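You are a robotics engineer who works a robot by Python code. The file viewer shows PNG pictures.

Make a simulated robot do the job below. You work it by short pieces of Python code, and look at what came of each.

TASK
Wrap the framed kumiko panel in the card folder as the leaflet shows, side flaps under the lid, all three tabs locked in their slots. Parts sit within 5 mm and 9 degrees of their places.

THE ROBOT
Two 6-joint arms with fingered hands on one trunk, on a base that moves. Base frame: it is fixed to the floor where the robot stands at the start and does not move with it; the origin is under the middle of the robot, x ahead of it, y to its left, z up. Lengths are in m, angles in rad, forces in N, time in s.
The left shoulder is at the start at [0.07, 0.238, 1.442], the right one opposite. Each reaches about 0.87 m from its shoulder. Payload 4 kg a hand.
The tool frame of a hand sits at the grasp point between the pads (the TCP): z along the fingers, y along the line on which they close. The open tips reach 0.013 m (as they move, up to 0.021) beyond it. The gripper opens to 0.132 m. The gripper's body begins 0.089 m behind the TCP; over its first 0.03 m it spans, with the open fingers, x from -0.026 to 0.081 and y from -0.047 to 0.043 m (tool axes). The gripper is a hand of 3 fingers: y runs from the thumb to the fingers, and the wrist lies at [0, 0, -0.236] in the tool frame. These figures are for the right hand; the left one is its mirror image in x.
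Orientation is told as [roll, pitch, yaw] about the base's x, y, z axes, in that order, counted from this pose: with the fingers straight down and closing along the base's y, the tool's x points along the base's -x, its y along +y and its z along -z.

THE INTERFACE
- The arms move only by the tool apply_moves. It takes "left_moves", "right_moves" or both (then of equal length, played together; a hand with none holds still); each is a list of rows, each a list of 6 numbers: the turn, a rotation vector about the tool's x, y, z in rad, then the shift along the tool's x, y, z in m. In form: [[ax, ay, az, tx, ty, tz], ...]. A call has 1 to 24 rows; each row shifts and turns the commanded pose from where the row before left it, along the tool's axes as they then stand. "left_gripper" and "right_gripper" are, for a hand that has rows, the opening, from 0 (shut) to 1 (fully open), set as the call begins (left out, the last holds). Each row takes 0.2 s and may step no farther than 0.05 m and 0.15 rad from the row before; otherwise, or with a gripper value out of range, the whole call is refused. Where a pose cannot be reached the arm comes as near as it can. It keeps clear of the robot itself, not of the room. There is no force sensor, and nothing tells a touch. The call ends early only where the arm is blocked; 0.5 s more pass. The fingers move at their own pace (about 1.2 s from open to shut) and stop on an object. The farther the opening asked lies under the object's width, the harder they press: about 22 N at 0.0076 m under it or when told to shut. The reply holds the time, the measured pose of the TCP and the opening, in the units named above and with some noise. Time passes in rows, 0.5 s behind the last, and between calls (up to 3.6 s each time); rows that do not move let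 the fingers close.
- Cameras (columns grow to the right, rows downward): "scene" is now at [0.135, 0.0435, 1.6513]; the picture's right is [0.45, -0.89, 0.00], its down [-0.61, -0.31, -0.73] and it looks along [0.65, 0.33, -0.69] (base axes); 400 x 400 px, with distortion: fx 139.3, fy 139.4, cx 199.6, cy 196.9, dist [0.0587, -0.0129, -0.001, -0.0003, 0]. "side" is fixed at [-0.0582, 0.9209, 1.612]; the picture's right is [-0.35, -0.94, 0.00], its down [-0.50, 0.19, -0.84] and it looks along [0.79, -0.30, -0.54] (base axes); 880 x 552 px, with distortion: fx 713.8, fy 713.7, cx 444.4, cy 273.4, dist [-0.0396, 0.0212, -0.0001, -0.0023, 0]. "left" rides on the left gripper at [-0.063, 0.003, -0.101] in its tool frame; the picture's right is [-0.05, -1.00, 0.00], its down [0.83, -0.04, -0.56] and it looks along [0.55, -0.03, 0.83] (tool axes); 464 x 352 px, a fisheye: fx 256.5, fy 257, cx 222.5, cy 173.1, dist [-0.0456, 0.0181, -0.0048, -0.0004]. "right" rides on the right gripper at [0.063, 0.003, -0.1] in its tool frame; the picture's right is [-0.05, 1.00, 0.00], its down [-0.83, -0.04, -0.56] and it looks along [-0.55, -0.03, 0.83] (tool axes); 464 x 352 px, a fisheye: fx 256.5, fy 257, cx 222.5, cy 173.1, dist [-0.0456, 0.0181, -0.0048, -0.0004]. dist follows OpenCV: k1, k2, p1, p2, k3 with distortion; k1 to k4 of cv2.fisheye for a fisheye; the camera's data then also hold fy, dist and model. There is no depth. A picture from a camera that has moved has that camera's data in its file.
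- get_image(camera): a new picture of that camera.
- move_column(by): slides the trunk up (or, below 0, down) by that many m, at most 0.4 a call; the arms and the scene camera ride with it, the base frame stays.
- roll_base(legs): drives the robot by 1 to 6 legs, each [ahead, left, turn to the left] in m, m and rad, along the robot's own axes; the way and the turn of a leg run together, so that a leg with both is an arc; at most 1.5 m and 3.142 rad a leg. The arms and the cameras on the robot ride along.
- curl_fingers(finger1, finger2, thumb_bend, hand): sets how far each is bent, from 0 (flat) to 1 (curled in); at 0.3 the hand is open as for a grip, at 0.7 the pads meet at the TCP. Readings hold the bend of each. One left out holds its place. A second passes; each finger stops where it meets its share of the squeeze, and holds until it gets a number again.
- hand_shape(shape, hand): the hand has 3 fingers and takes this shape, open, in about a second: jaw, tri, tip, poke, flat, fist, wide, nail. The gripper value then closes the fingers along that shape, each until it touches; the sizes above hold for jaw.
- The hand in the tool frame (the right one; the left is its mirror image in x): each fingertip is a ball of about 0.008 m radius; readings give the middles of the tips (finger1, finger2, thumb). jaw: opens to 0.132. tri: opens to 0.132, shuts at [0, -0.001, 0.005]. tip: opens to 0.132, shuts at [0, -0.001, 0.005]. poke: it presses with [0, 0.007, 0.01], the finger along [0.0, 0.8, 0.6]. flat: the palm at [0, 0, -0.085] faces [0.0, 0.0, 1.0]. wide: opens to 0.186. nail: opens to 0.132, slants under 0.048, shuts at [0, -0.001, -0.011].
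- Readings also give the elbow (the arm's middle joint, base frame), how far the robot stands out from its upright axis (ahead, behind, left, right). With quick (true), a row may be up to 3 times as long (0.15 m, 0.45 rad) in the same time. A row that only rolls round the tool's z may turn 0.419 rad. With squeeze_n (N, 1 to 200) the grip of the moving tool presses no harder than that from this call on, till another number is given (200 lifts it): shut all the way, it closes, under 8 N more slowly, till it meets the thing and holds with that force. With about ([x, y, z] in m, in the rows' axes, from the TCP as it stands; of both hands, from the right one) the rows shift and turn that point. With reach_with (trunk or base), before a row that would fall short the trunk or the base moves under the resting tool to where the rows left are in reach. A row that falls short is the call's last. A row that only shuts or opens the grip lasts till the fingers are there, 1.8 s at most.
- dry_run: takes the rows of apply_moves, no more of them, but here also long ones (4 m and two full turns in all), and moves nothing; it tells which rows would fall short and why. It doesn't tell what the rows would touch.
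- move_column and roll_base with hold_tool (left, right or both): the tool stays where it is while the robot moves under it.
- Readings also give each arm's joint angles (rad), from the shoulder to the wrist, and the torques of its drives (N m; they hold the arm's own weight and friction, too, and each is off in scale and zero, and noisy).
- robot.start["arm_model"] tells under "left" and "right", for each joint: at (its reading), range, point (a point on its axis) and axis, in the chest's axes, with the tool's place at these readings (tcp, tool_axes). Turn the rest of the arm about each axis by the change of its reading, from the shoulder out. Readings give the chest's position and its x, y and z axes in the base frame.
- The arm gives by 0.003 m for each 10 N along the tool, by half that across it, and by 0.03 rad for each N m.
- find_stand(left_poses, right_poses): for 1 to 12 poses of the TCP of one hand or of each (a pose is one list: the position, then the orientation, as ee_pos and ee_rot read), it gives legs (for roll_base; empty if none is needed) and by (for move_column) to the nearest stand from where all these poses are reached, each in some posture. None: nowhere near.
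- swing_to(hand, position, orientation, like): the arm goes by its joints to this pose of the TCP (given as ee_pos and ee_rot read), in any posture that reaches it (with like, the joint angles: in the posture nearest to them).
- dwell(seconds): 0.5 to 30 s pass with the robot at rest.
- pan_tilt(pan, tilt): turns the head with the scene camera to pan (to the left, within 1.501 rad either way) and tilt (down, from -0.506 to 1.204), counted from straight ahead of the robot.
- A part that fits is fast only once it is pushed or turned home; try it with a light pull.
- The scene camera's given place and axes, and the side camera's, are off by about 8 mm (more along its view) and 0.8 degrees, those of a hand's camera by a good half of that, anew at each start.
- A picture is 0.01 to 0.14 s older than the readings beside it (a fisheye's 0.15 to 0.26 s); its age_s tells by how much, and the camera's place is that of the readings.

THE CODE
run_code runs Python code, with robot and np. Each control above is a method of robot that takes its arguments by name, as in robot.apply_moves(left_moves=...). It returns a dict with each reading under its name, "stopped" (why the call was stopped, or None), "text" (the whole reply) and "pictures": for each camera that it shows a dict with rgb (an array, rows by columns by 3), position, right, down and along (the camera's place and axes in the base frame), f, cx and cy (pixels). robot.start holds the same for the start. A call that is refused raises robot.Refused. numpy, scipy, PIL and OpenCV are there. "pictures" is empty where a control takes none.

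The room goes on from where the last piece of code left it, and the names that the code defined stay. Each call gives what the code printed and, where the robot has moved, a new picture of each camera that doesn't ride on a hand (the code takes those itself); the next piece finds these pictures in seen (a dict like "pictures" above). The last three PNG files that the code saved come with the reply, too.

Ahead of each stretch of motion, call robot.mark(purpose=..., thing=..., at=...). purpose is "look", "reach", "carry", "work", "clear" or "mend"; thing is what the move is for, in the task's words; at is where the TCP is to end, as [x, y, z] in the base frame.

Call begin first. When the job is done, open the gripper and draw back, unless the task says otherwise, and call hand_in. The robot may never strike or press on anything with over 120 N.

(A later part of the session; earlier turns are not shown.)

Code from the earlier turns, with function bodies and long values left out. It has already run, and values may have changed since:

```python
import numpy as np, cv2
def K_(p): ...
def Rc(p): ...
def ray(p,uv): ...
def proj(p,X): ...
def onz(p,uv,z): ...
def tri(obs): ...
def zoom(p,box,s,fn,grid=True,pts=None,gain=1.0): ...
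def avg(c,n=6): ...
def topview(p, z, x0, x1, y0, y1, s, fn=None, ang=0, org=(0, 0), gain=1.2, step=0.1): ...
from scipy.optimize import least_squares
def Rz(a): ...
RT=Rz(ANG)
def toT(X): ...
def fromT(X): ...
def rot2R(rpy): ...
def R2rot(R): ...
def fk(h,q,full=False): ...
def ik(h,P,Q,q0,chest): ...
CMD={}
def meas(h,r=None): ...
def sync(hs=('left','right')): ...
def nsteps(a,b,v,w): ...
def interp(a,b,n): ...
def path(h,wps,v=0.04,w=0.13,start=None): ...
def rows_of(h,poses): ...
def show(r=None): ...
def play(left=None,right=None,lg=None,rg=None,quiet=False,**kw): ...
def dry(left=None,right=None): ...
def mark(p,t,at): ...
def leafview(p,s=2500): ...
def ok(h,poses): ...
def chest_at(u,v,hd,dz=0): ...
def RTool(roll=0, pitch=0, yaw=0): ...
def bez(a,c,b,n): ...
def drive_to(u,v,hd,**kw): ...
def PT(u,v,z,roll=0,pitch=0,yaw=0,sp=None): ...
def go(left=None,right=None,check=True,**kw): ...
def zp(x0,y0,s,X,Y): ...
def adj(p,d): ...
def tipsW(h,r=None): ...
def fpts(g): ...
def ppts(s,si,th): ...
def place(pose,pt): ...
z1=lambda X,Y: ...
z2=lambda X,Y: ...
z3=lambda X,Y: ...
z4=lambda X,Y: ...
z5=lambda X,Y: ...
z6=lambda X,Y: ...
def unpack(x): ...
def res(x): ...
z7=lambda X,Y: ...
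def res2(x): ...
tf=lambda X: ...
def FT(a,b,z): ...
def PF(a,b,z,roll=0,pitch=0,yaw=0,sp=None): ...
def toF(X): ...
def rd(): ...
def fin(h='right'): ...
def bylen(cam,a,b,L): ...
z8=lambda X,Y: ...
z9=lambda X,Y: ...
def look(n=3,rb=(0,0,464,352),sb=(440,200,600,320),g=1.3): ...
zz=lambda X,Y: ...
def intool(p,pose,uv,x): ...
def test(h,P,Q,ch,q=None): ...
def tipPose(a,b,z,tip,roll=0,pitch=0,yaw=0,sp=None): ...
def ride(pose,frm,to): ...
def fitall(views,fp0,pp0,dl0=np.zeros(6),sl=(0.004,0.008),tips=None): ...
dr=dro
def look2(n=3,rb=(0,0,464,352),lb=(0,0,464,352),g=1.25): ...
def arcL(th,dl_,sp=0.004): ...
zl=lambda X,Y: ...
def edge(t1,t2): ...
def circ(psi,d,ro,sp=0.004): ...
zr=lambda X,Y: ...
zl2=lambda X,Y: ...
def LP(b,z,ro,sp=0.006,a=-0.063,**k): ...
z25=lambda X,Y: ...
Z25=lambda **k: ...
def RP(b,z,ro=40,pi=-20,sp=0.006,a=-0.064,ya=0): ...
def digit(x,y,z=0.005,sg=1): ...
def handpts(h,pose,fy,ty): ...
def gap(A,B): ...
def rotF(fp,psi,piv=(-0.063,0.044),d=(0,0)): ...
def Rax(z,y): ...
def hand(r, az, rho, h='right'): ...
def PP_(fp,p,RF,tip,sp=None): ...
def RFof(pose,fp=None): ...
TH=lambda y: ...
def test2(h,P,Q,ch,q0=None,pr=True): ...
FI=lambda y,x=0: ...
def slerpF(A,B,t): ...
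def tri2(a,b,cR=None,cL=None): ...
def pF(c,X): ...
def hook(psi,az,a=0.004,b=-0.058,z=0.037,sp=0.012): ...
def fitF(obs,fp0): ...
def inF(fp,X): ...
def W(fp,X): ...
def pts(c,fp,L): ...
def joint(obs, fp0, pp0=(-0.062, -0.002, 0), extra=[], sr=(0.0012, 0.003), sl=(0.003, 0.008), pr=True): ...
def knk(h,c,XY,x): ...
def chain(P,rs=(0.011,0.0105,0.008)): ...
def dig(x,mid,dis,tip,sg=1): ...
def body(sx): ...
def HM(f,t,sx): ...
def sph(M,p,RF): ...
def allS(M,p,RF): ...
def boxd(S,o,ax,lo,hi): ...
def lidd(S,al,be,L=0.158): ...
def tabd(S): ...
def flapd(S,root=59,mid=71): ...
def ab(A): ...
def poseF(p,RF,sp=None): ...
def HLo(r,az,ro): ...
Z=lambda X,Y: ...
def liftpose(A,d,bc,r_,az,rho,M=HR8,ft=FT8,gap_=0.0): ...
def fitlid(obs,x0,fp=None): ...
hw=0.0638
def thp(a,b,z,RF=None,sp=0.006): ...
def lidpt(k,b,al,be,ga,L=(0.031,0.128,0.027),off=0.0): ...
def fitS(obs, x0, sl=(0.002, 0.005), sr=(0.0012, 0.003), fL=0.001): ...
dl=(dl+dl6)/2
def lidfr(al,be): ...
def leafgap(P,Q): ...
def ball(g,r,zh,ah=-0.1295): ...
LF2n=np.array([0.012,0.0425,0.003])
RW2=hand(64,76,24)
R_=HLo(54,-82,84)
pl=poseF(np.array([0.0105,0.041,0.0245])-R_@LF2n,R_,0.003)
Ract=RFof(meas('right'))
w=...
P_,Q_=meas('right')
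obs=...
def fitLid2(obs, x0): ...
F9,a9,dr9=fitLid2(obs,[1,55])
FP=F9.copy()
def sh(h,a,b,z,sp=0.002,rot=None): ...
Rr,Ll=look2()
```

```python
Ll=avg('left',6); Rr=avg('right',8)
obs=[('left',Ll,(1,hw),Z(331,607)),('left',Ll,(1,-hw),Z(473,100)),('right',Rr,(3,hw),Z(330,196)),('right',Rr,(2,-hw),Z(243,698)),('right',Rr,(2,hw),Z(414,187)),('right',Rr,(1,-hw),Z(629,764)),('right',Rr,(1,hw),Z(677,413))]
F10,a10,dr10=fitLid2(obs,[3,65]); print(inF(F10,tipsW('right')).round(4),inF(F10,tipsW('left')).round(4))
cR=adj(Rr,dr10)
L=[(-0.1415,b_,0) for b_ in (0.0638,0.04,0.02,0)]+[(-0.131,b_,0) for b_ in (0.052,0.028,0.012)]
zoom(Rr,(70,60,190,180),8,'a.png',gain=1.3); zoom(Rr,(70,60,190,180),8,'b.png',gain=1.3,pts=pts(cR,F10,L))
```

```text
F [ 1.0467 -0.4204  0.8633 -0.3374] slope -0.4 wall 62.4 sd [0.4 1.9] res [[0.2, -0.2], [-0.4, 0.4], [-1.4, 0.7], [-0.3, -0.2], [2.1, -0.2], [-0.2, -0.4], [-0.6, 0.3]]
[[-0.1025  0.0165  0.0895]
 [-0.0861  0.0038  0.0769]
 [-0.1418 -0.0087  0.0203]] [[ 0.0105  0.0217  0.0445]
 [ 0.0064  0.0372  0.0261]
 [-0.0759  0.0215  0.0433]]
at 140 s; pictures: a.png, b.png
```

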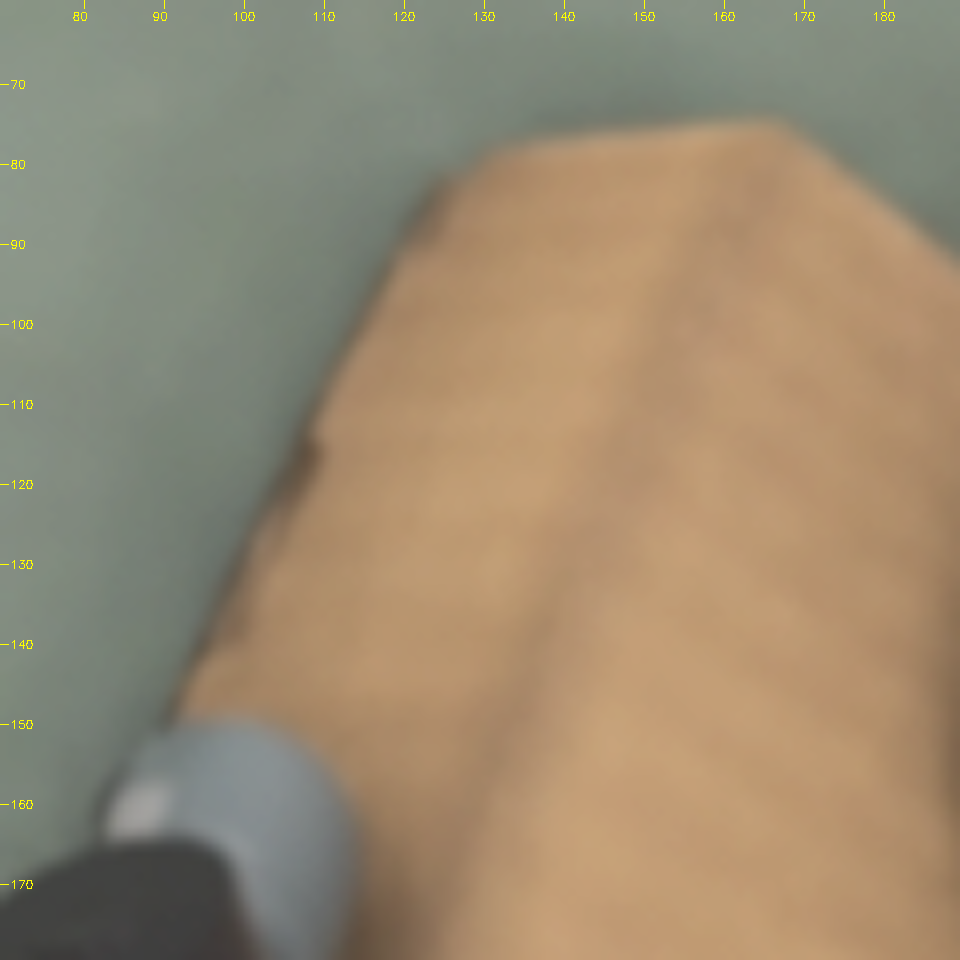

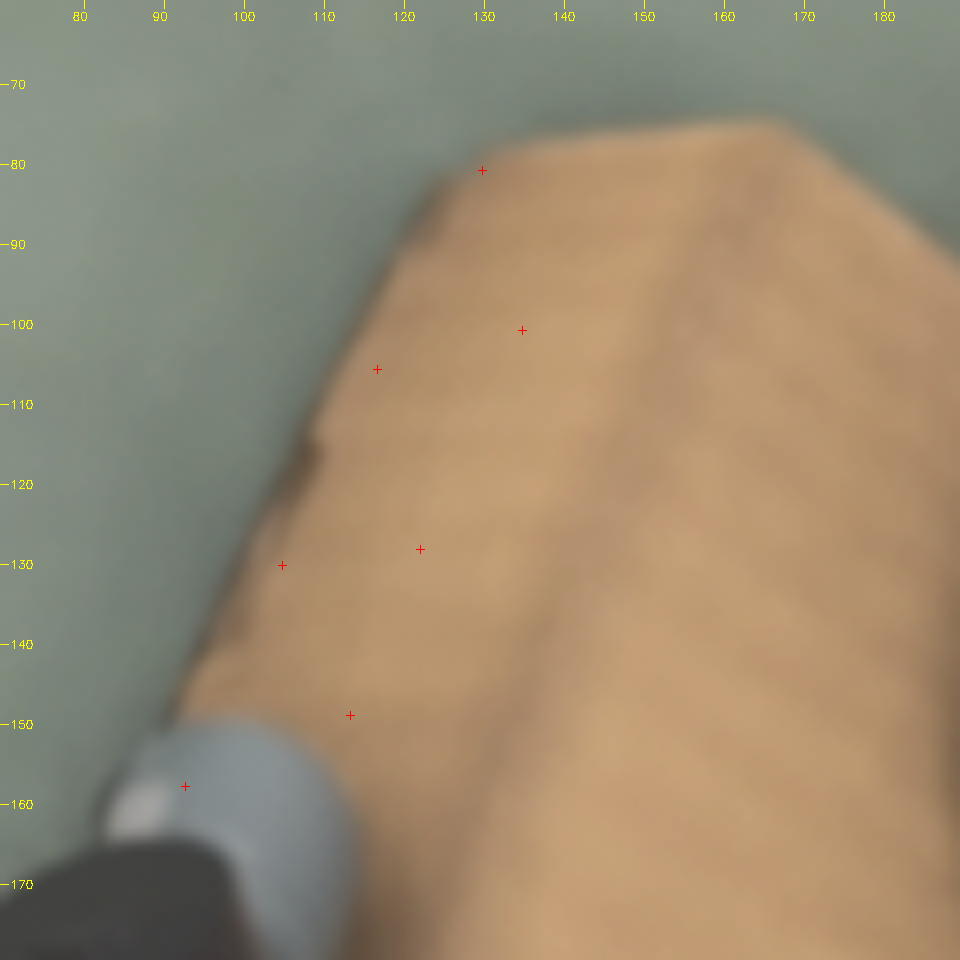

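```python
FP=F10.copy()
go(right=[sh('right',0.006,0.001,0.0015)]); fin('right'); fin('left'); Rr,Ll=look2(); Rr=avg('right',8); zoom(Rr,(60,55,190,185),8,'c.png',gain=1.3)
```

```text
left T [ 1.025  -0.3835  0.904 ] err mm [ 3.7 -0.7  1.2] rot err [ 0.007 -0.004  0.004] w 0.0691 q [ 0.22 -0.07  0.    1.48 -2.29  1.53 -2.86] elbow [ 0.79 -0.06  1.04]
right T [ 0.9558 -0.3847  0.9391] err mm [-1.5 -0.3  1.5] rot err [ 0.     0.009 -0.001] w 0.0681 q [-0.05 -0.08  0.    1.79  1.   -1.45 -0.82] elbow [ 0.54 -0.42  1.02]
t 141.2 stopped None
tcpF [-0.0977  0.0036  0.0758] cmdF [-0.0963  0.0044  0.0743] tips [[0.0123, 0.0163, 0.005], [-0.0118, 0.0133, 0.0044], [-0.0006, -0.0672, 0.0036]] tq [13.29, -4.67, 0.0, 8.33, 0.76, 1.6, -0.19]
 tipsF [[-0.0959, 0.0171, 0.0918], [-0.0797, 0.0043, 0.0791], [-0.1356, -0.007, 0.0212]]
tcpF [-0.0327  0.0277  0.0407] cmdF [-0.0364  0.0271  0.0395] tips [[-0.0122, 0.0424, 0.0038], [0.0114, 0.0443, 0.0034], [0.0002, -0.0434, 0.0016]] tq [9.98, -2.3, 0.39, 6.94, 1.03, 1.37, 0.08]
 tipsF [[0.011, 0.022, 0.0447], [0.0099, 0.0363, 0.0259], [-0.0757, 0.0219, 0.0431]]
at 141 s; pictures: scene, side, a.png, b.png, c.png
```

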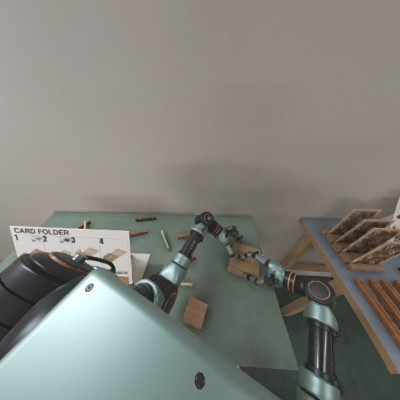

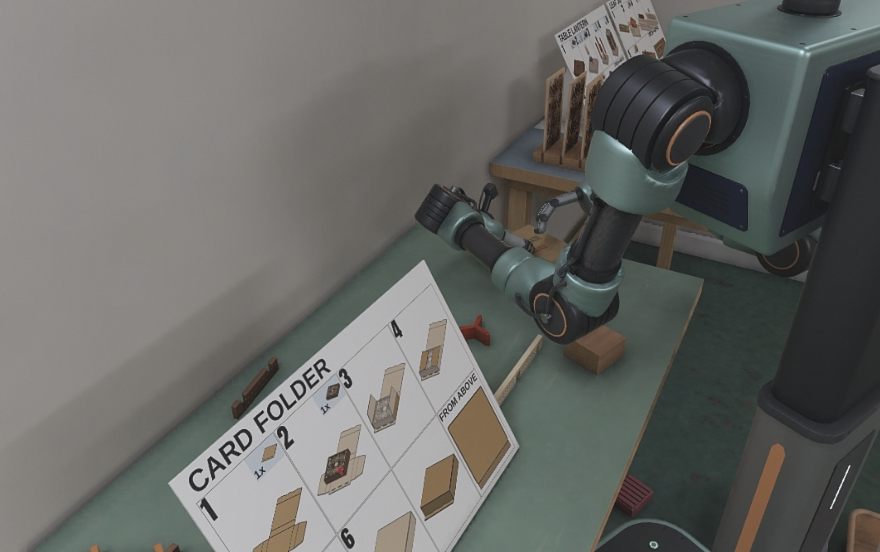

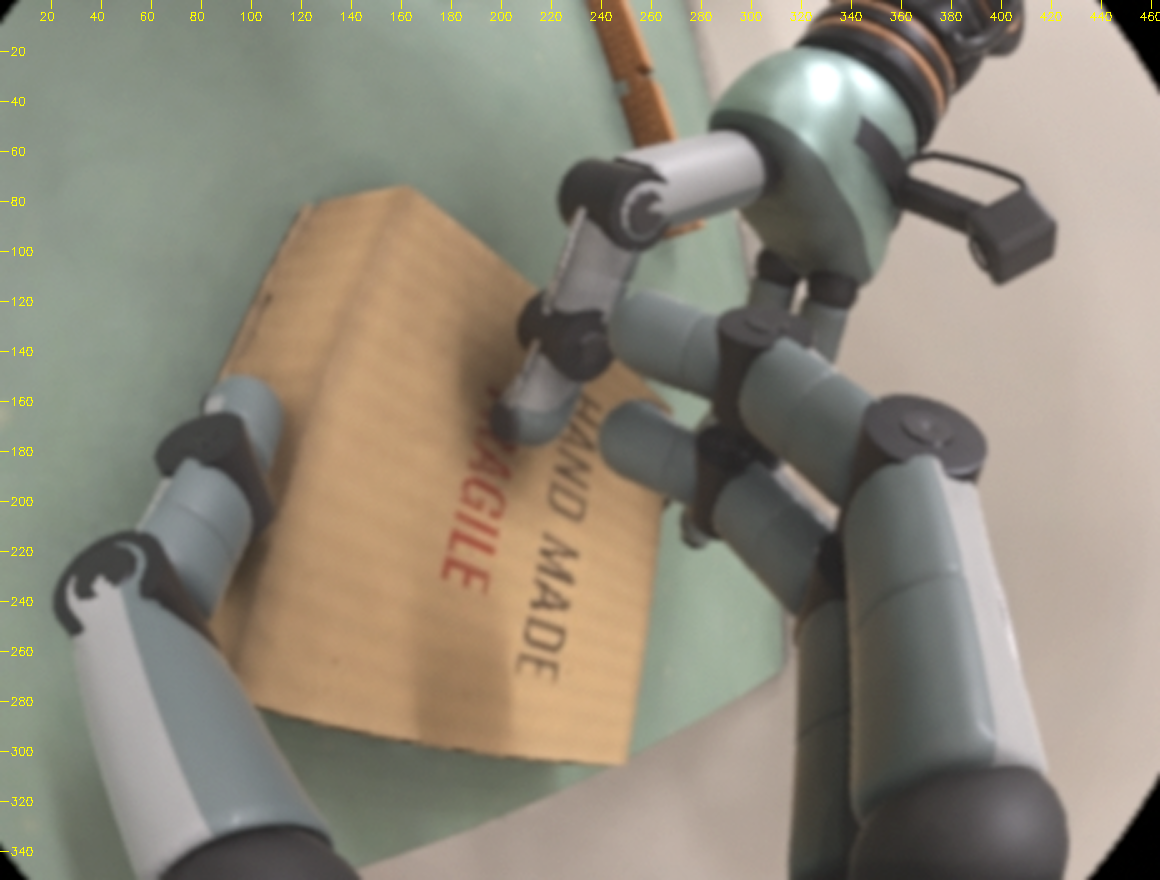

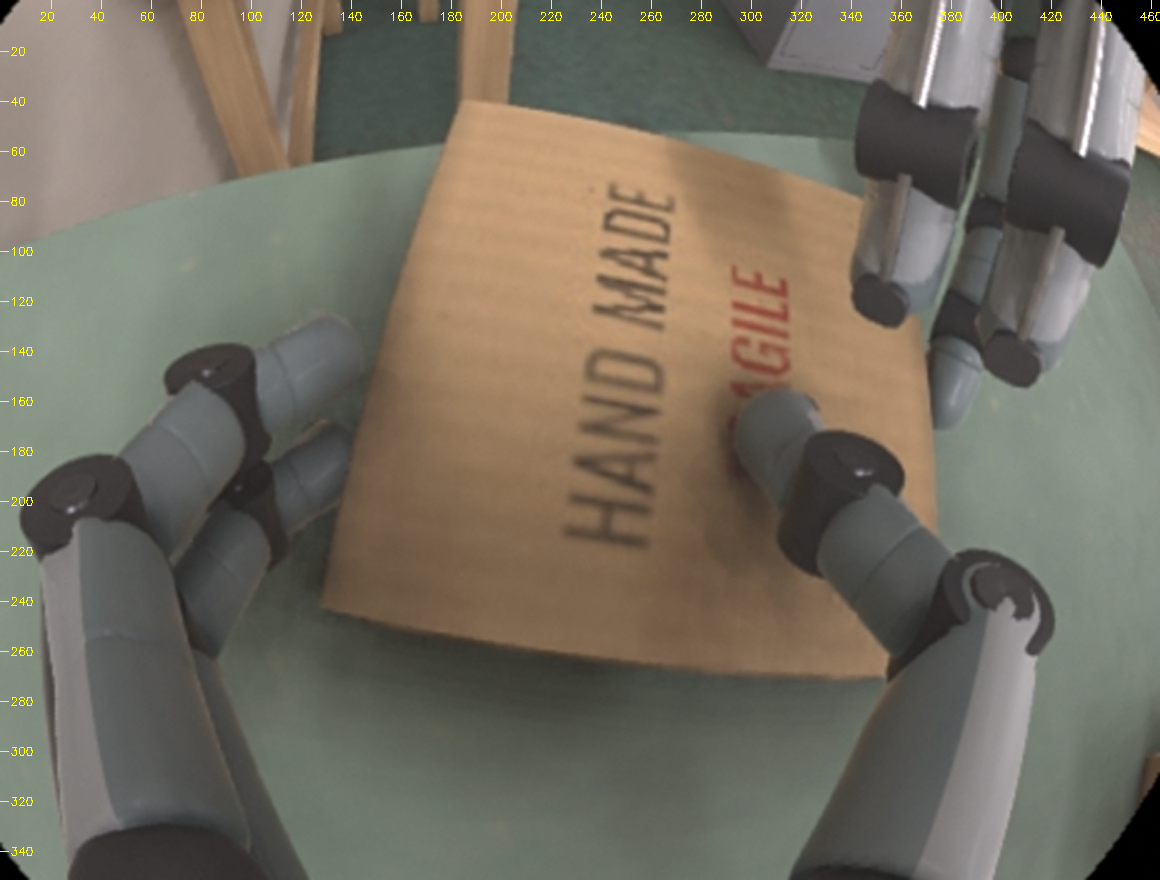

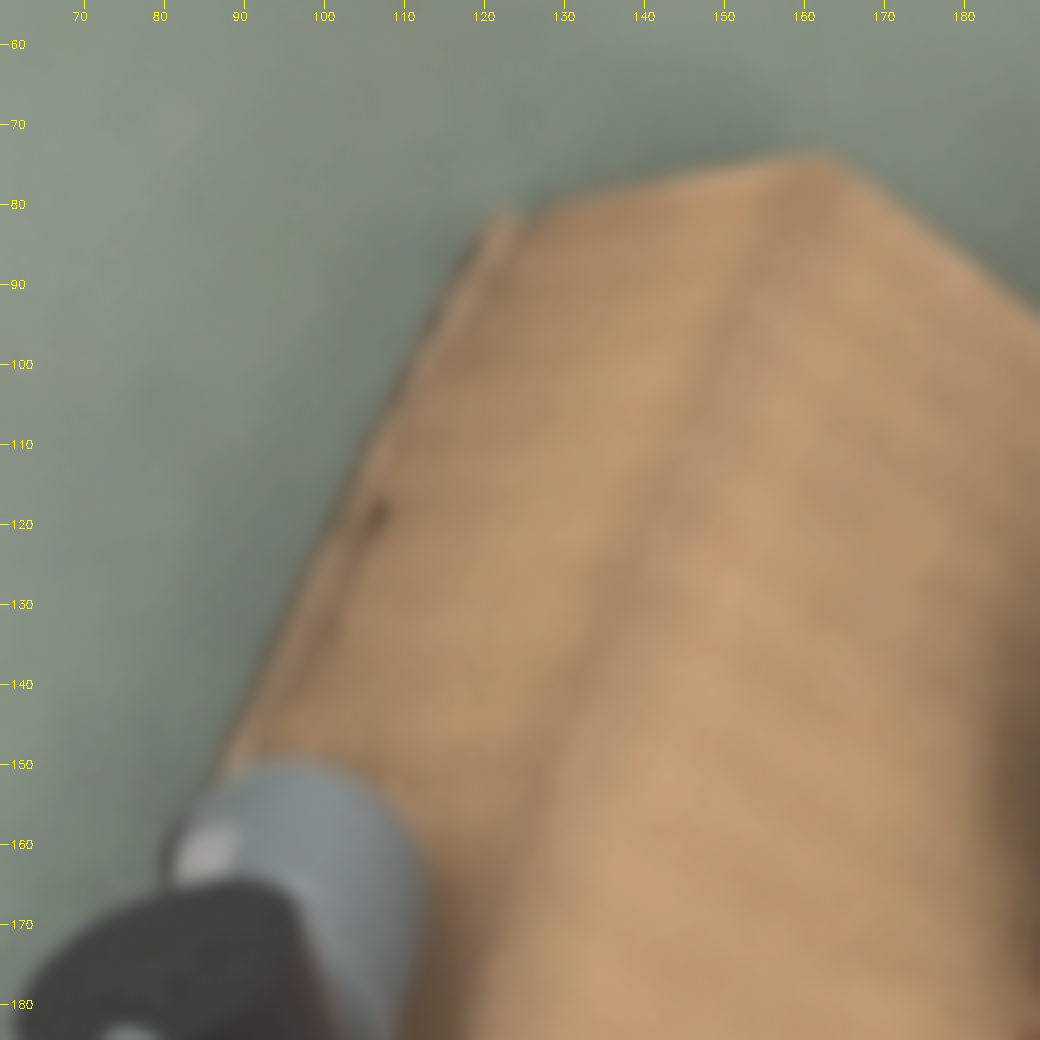

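```python
go(right=[sh('right',0.005,0.0,0.0)]); fin('right'); fin('left'); Rr,Ll=look2(); Rr=avg('right',8); zoom(Rr,(60,55,190,185),8,'c.png',gain=1.3)
```

```text
left T [ 1.0255 -0.3837  0.9038] err mm [ 4.2 -0.8  1. ] rot err [ 0.005 -0.007  0.004] w 0.069 q [ 0.22 -0.07  0.    1.48 -2.29  1.53 -2.86] elbow [ 0.79 -0.06  1.04]
right T [ 0.9586 -0.3863  0.94  ] err mm [-3.4 -0.3  2.4] rot err [-0.     0.015  0.001] w 0.0698 q [-0.04 -0.08  0.    1.78  1.   -1.45 -0.81] elbow [ 0.54 -0.42  1.02]
t 142.3 stopped None
tcpF [-0.0945  0.003   0.0767] cmdF [-0.0913  0.0044  0.0743] tips [[0.0123, 0.0163, 0.005], [-0.0118, 0.0133, 0.0044], [-0.0001, -0.0682, 0.0024]] tq [14.54, -4.16, -0.07, 8.21, 0.64, 2.13, -0.29]
 tipsF [[-0.0927, 0.0165, 0.0927], [-0.0764, 0.0038, 0.0799], [-0.1339, -0.0088, 0.0223]]
tcpF [-0.0321  0.0277  0.0405] cmdF [-0.0364  0.0271  0.0395] tips [[-0.0122, 0.0424, 0.0038], [0.0114, 0.0443, 0.0034], [0.0002, -0.0434, 0.0016]] tq [8.83, -2.63, 0.73, 6.86, 1.12, 1.95, -0.01]
 tipsF [[0.0116, 0.022, 0.0447], [0.0104, 0.0363, 0.0258], [-0.0751, 0.0219, 0.0428]]
at 142 s; pictures: scene, side, a.png, b.png, c.png
```

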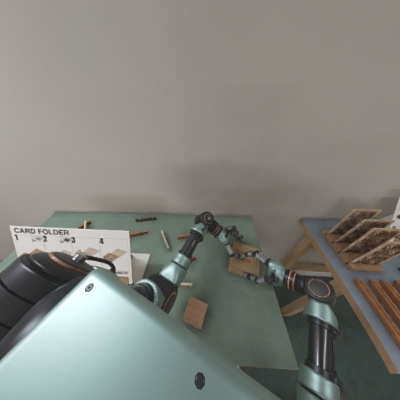

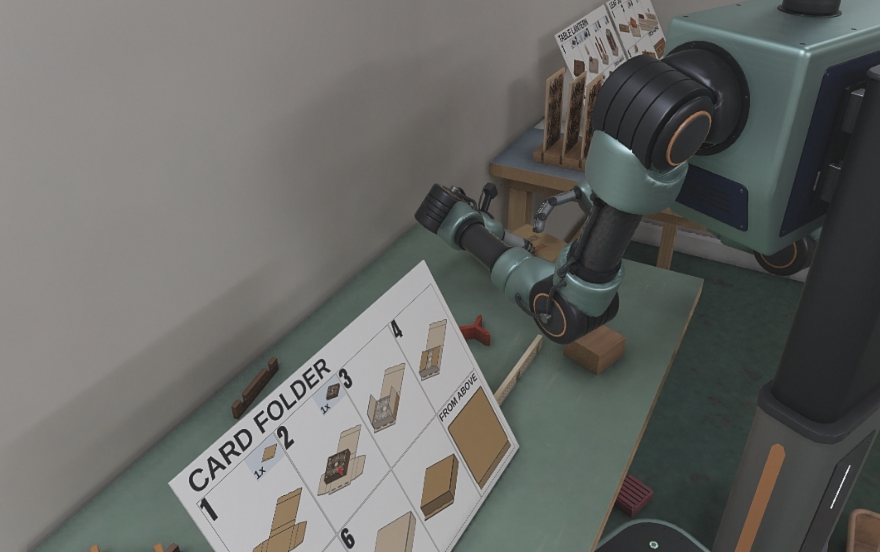

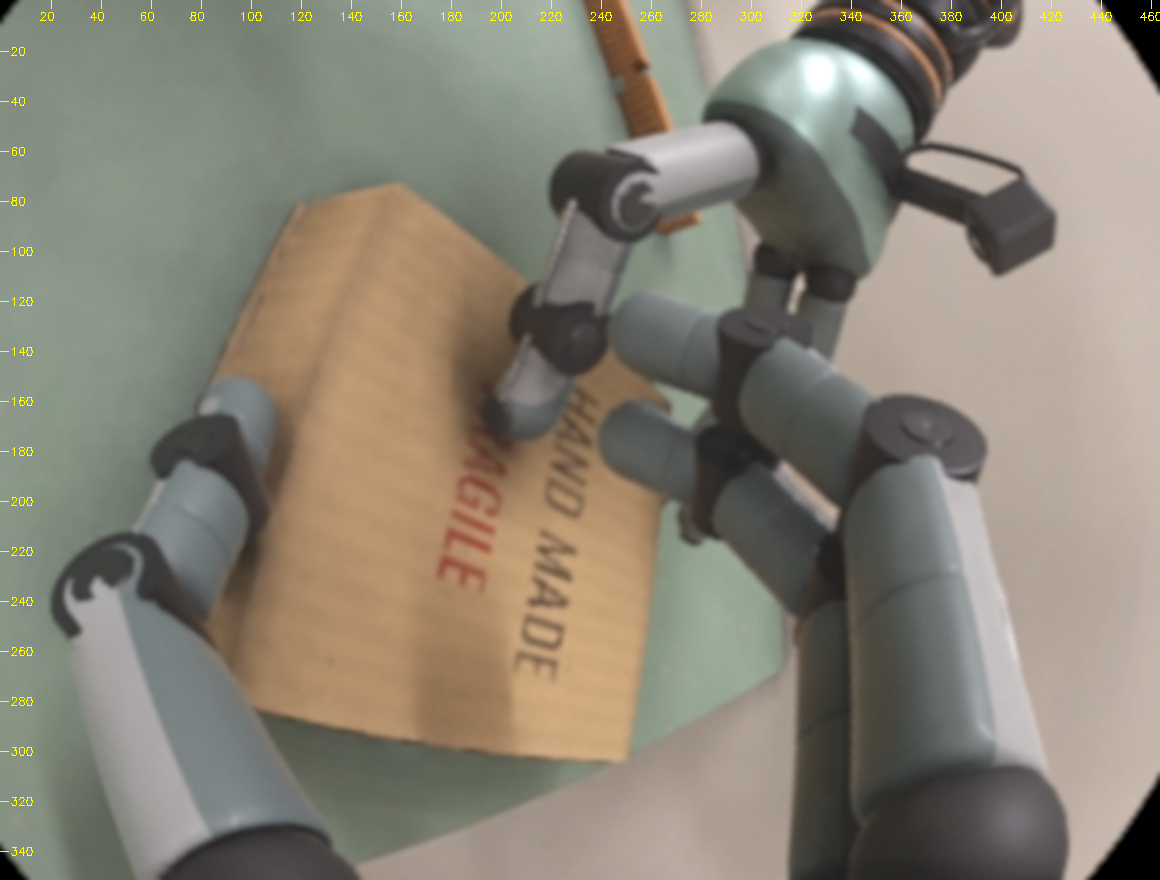

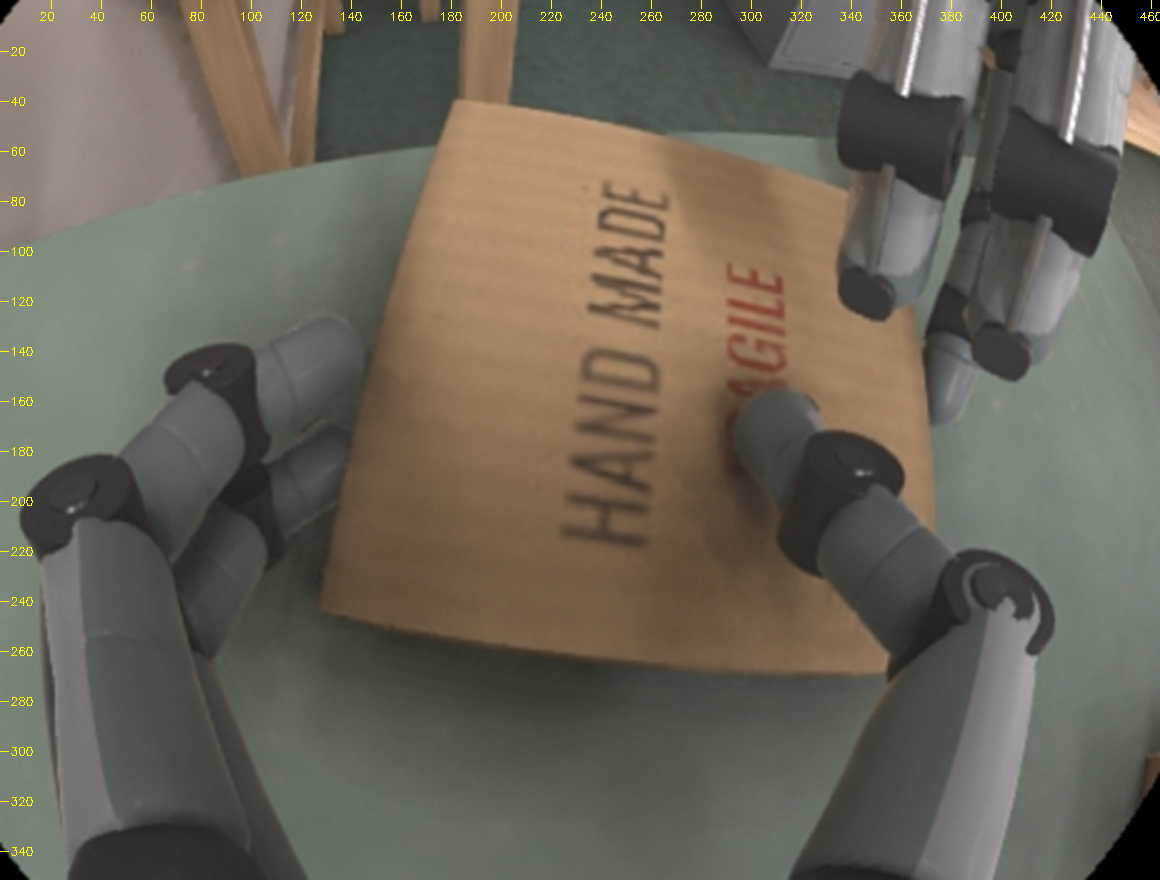

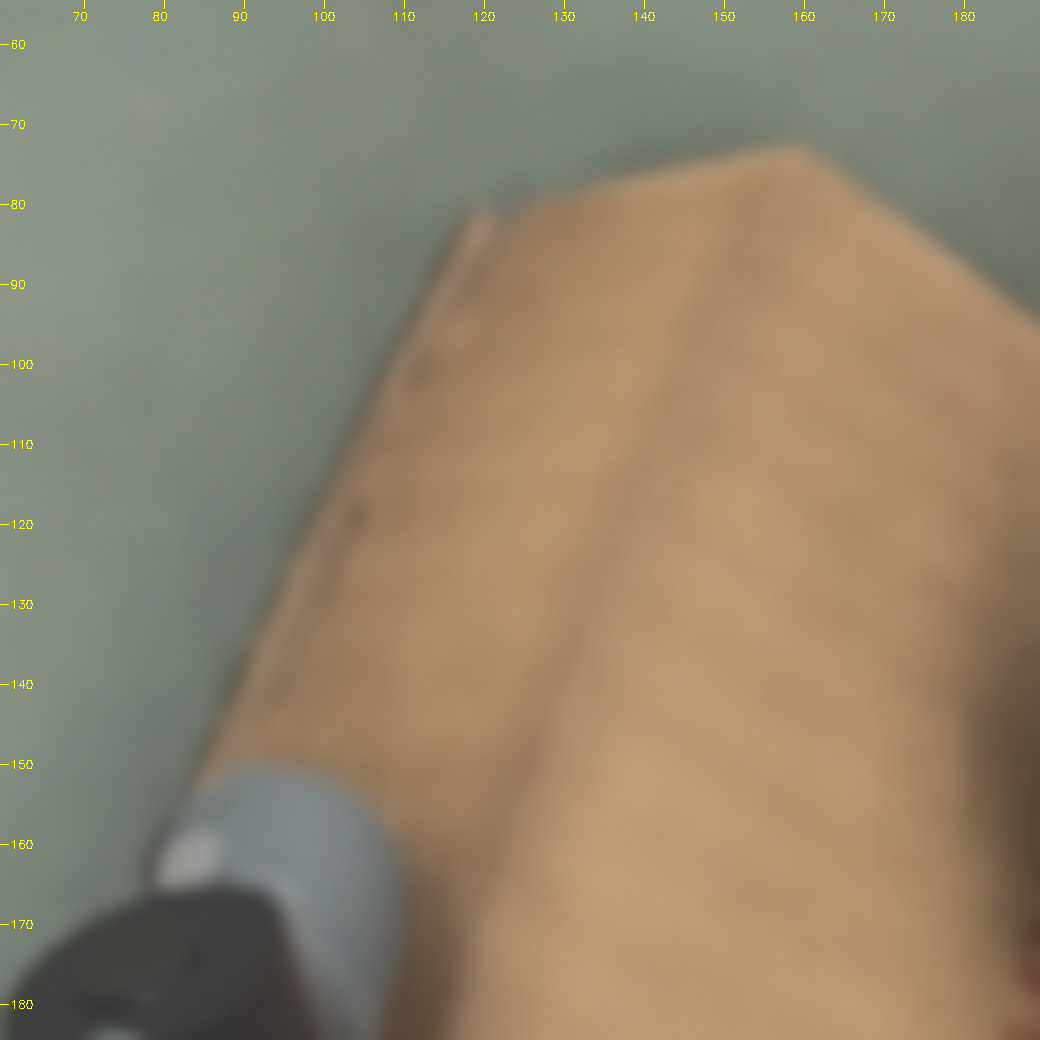

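```python
mark('work','front wall',sh('right',0.001,0,-0.008)[0])
go(right=[sh('right',-0.005,0,-0.002,0.003),sh('right',-0.008,0,-0.0105,0.003),sh('right',-0.003,0,-0.0095,0.0025),sh('right',0.0,0,-0.008,0.002)]); fin('right'); fin('left'); Rr,Ll=look2(); Rr=avg('right',8); zoom(Rr,(60,55,190,185),8,'c.png',gain=1.3)
```

```text
left T [ 1.0259 -0.3833  0.9043] err mm [ 4.6 -0.5  1.5] rot err [ 0.006 -0.01   0.005] w 0.0691 q [ 0.22 -0.07  0.    1.47 -2.29  1.52 -2.86] elbow [ 0.79 -0.06  1.04]
right T [ 0.9554 -0.3846  0.9344] err mm [-6.6  1.4  4.8] rot err [0.007 0.033 0.002] w 0.0673 q [-0.04 -0.08  0.    1.76  1.   -1.45 -0.8 ] elbow [ 0.54 -0.42  1.02]
t 144.9 stopped None
tcpF [-0.098   0.0035  0.0711] cmdF [-0.0913  0.0044  0.0663] tips [[0.0123, 0.0163, 0.005], [-0.0118, 0.0133, 0.0044], [0.0002, -0.0666, 0.0031]] tq [14.26, -1.72, 0.01, 5.82, -1.02, 3.26, -0.63]
 tipsF [[-0.0959, 0.017, 0.0871], [-0.0799, 0.0043, 0.074], [-0.1376, -0.0072, 0.0185]]
tcpF [-0.0319  0.0281  0.041 ] cmdF [-0.0364  0.0271  0.0395] tips [[-0.0122, 0.0424, 0.0038], [0.0114, 0.0432, 0.0031], [0.0002, -0.0434, 0.0016]] tq [8.12, -3.29, 0.72, 6.4, 1.38, 2.38, 0.09]
 tipsF [[0.0118, 0.0224, 0.0453], [0.0097, 0.0369, 0.0268], [-0.0749, 0.0223, 0.0432]]
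at 145 s; pictures: scene, side, a.png, b.png, c.png
```

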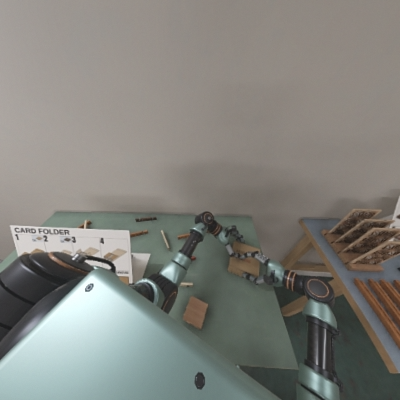

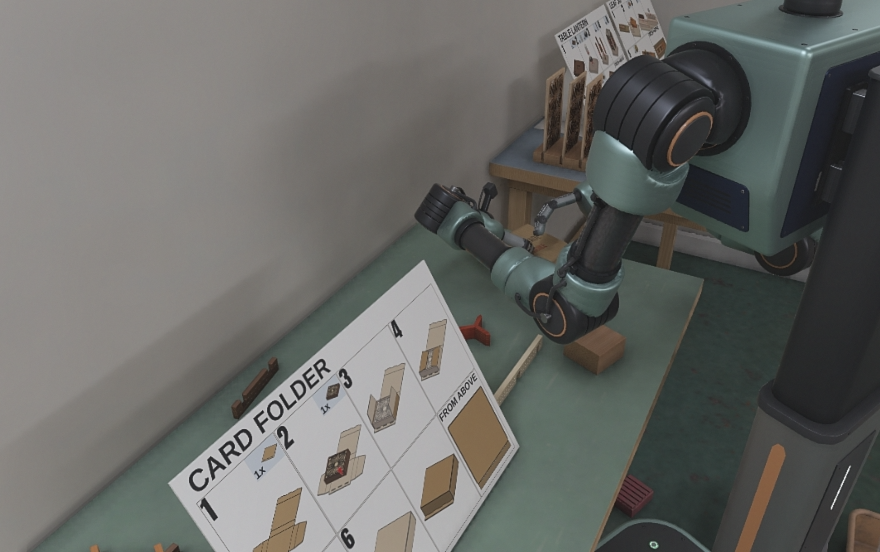

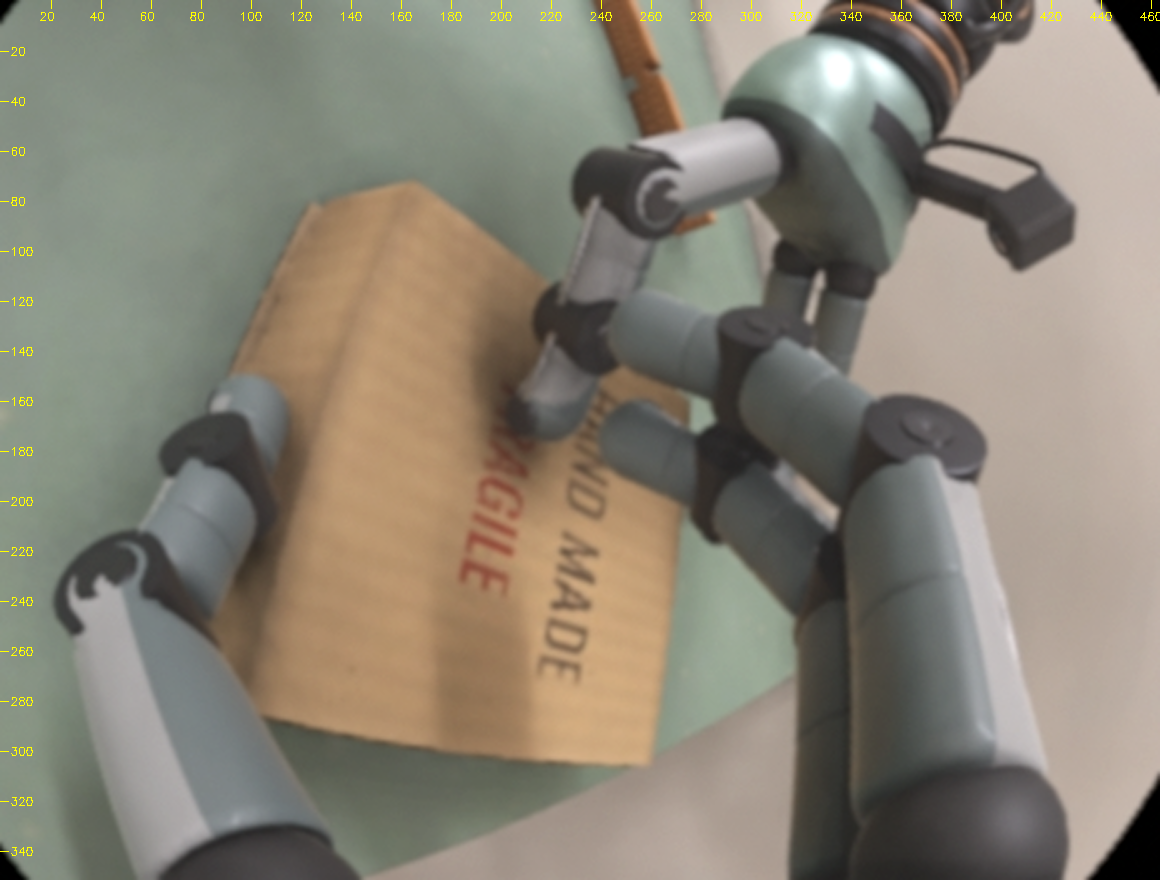

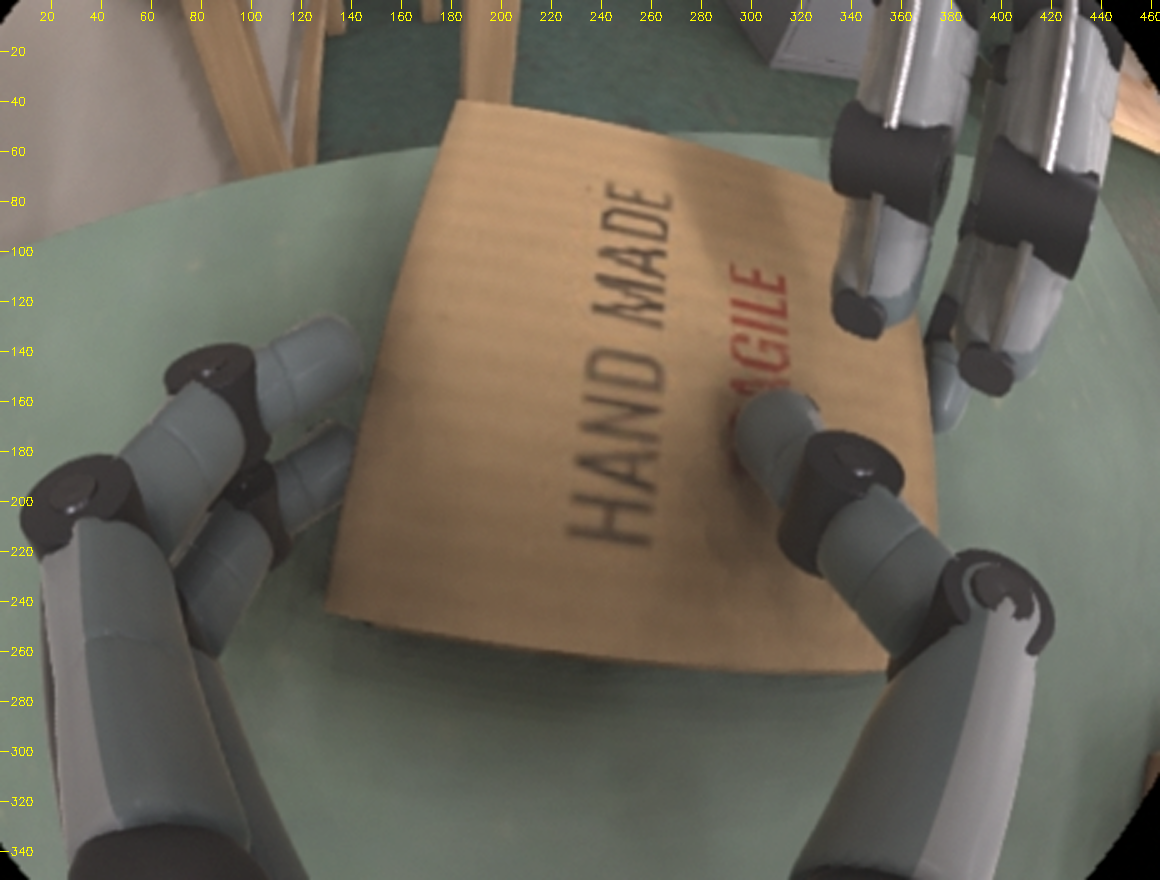

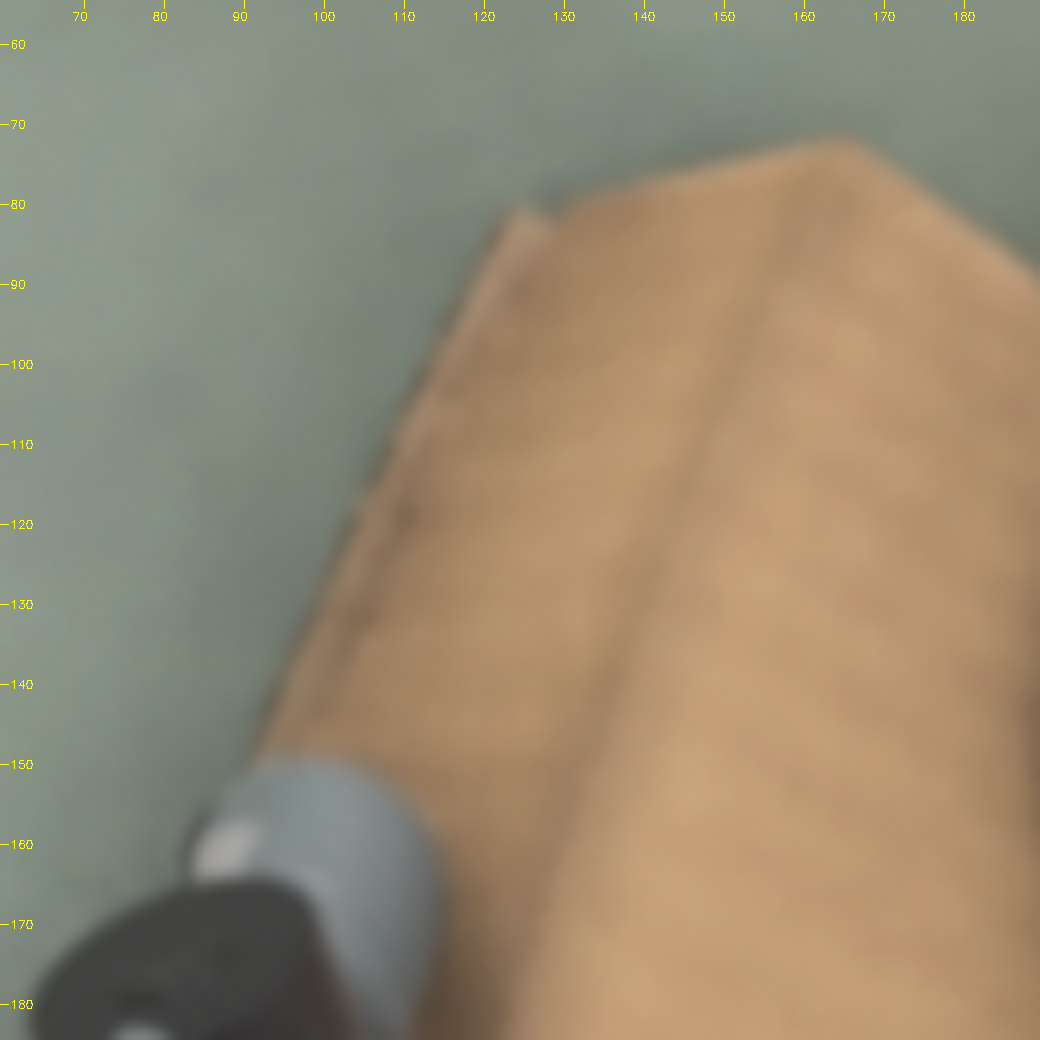

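```python
go(right=[sh('right',0.0,0,0.006,0.002)]); fin('right'); fin('left'); Rr,Ll=look2(); Rr=avg('right',8); zoom(Rr,(60,55,190,185),8,'c.png',gain=1.3)
```

```text
left T [ 1.0271 -0.384   0.9035] err mm [ 5.7 -1.2  0.7] rot err [ 0.005 -0.007  0.005] w 0.0688 q [ 0.22 -0.07  0.    1.48 -2.29  1.53 -2.85] elbow [ 0.79 -0.07  1.03]
right T [ 0.9585 -0.3865  0.9371] err mm [-3.5 -0.4  1.5] rot err [-0.     0.015 -0.   ] w 0.0694 q [-0.04 -0.08  0.    1.77  1.   -1.45 -0.81] elbow [ 0.54 -0.42  1.02]
t 146.0 stopped None
tcpF [-0.0945  0.0028  0.0738] cmdF [-0.0913  0.0044  0.0723] tips [[0.0123, 0.0163, 0.005], [-0.0118, 0.0133, 0.0044], [-0.0004, -0.0678, 0.002]] tq [13.34, -5.06, -0.08, 8.74, 1.06, 1.88, -0.24]
 tipsF [[-0.0927, 0.0163, 0.0898], [-0.0765, 0.0036, 0.077], [-0.1337, -0.0094, 0.0197]]
tcpF [-0.0306  0.0278  0.0402] cmdF [-0.0364  0.0271  0.0395] tips [[-0.0122, 0.0424, 0.0038], [0.0115, 0.0403, 0.0021], [0.0005, -0.045, 0.0022]] tq [7.48, -3.03, 0.38, 6.68, 1.01, 1.87, 0.08]
 tipsF [[0.0131, 0.0222, 0.0444], [0.008, 0.0372, 0.0266], [-0.0752, 0.0216, 0.042]]
at 146 s; pictures: scene, side, a.png, b.png, c.png
```

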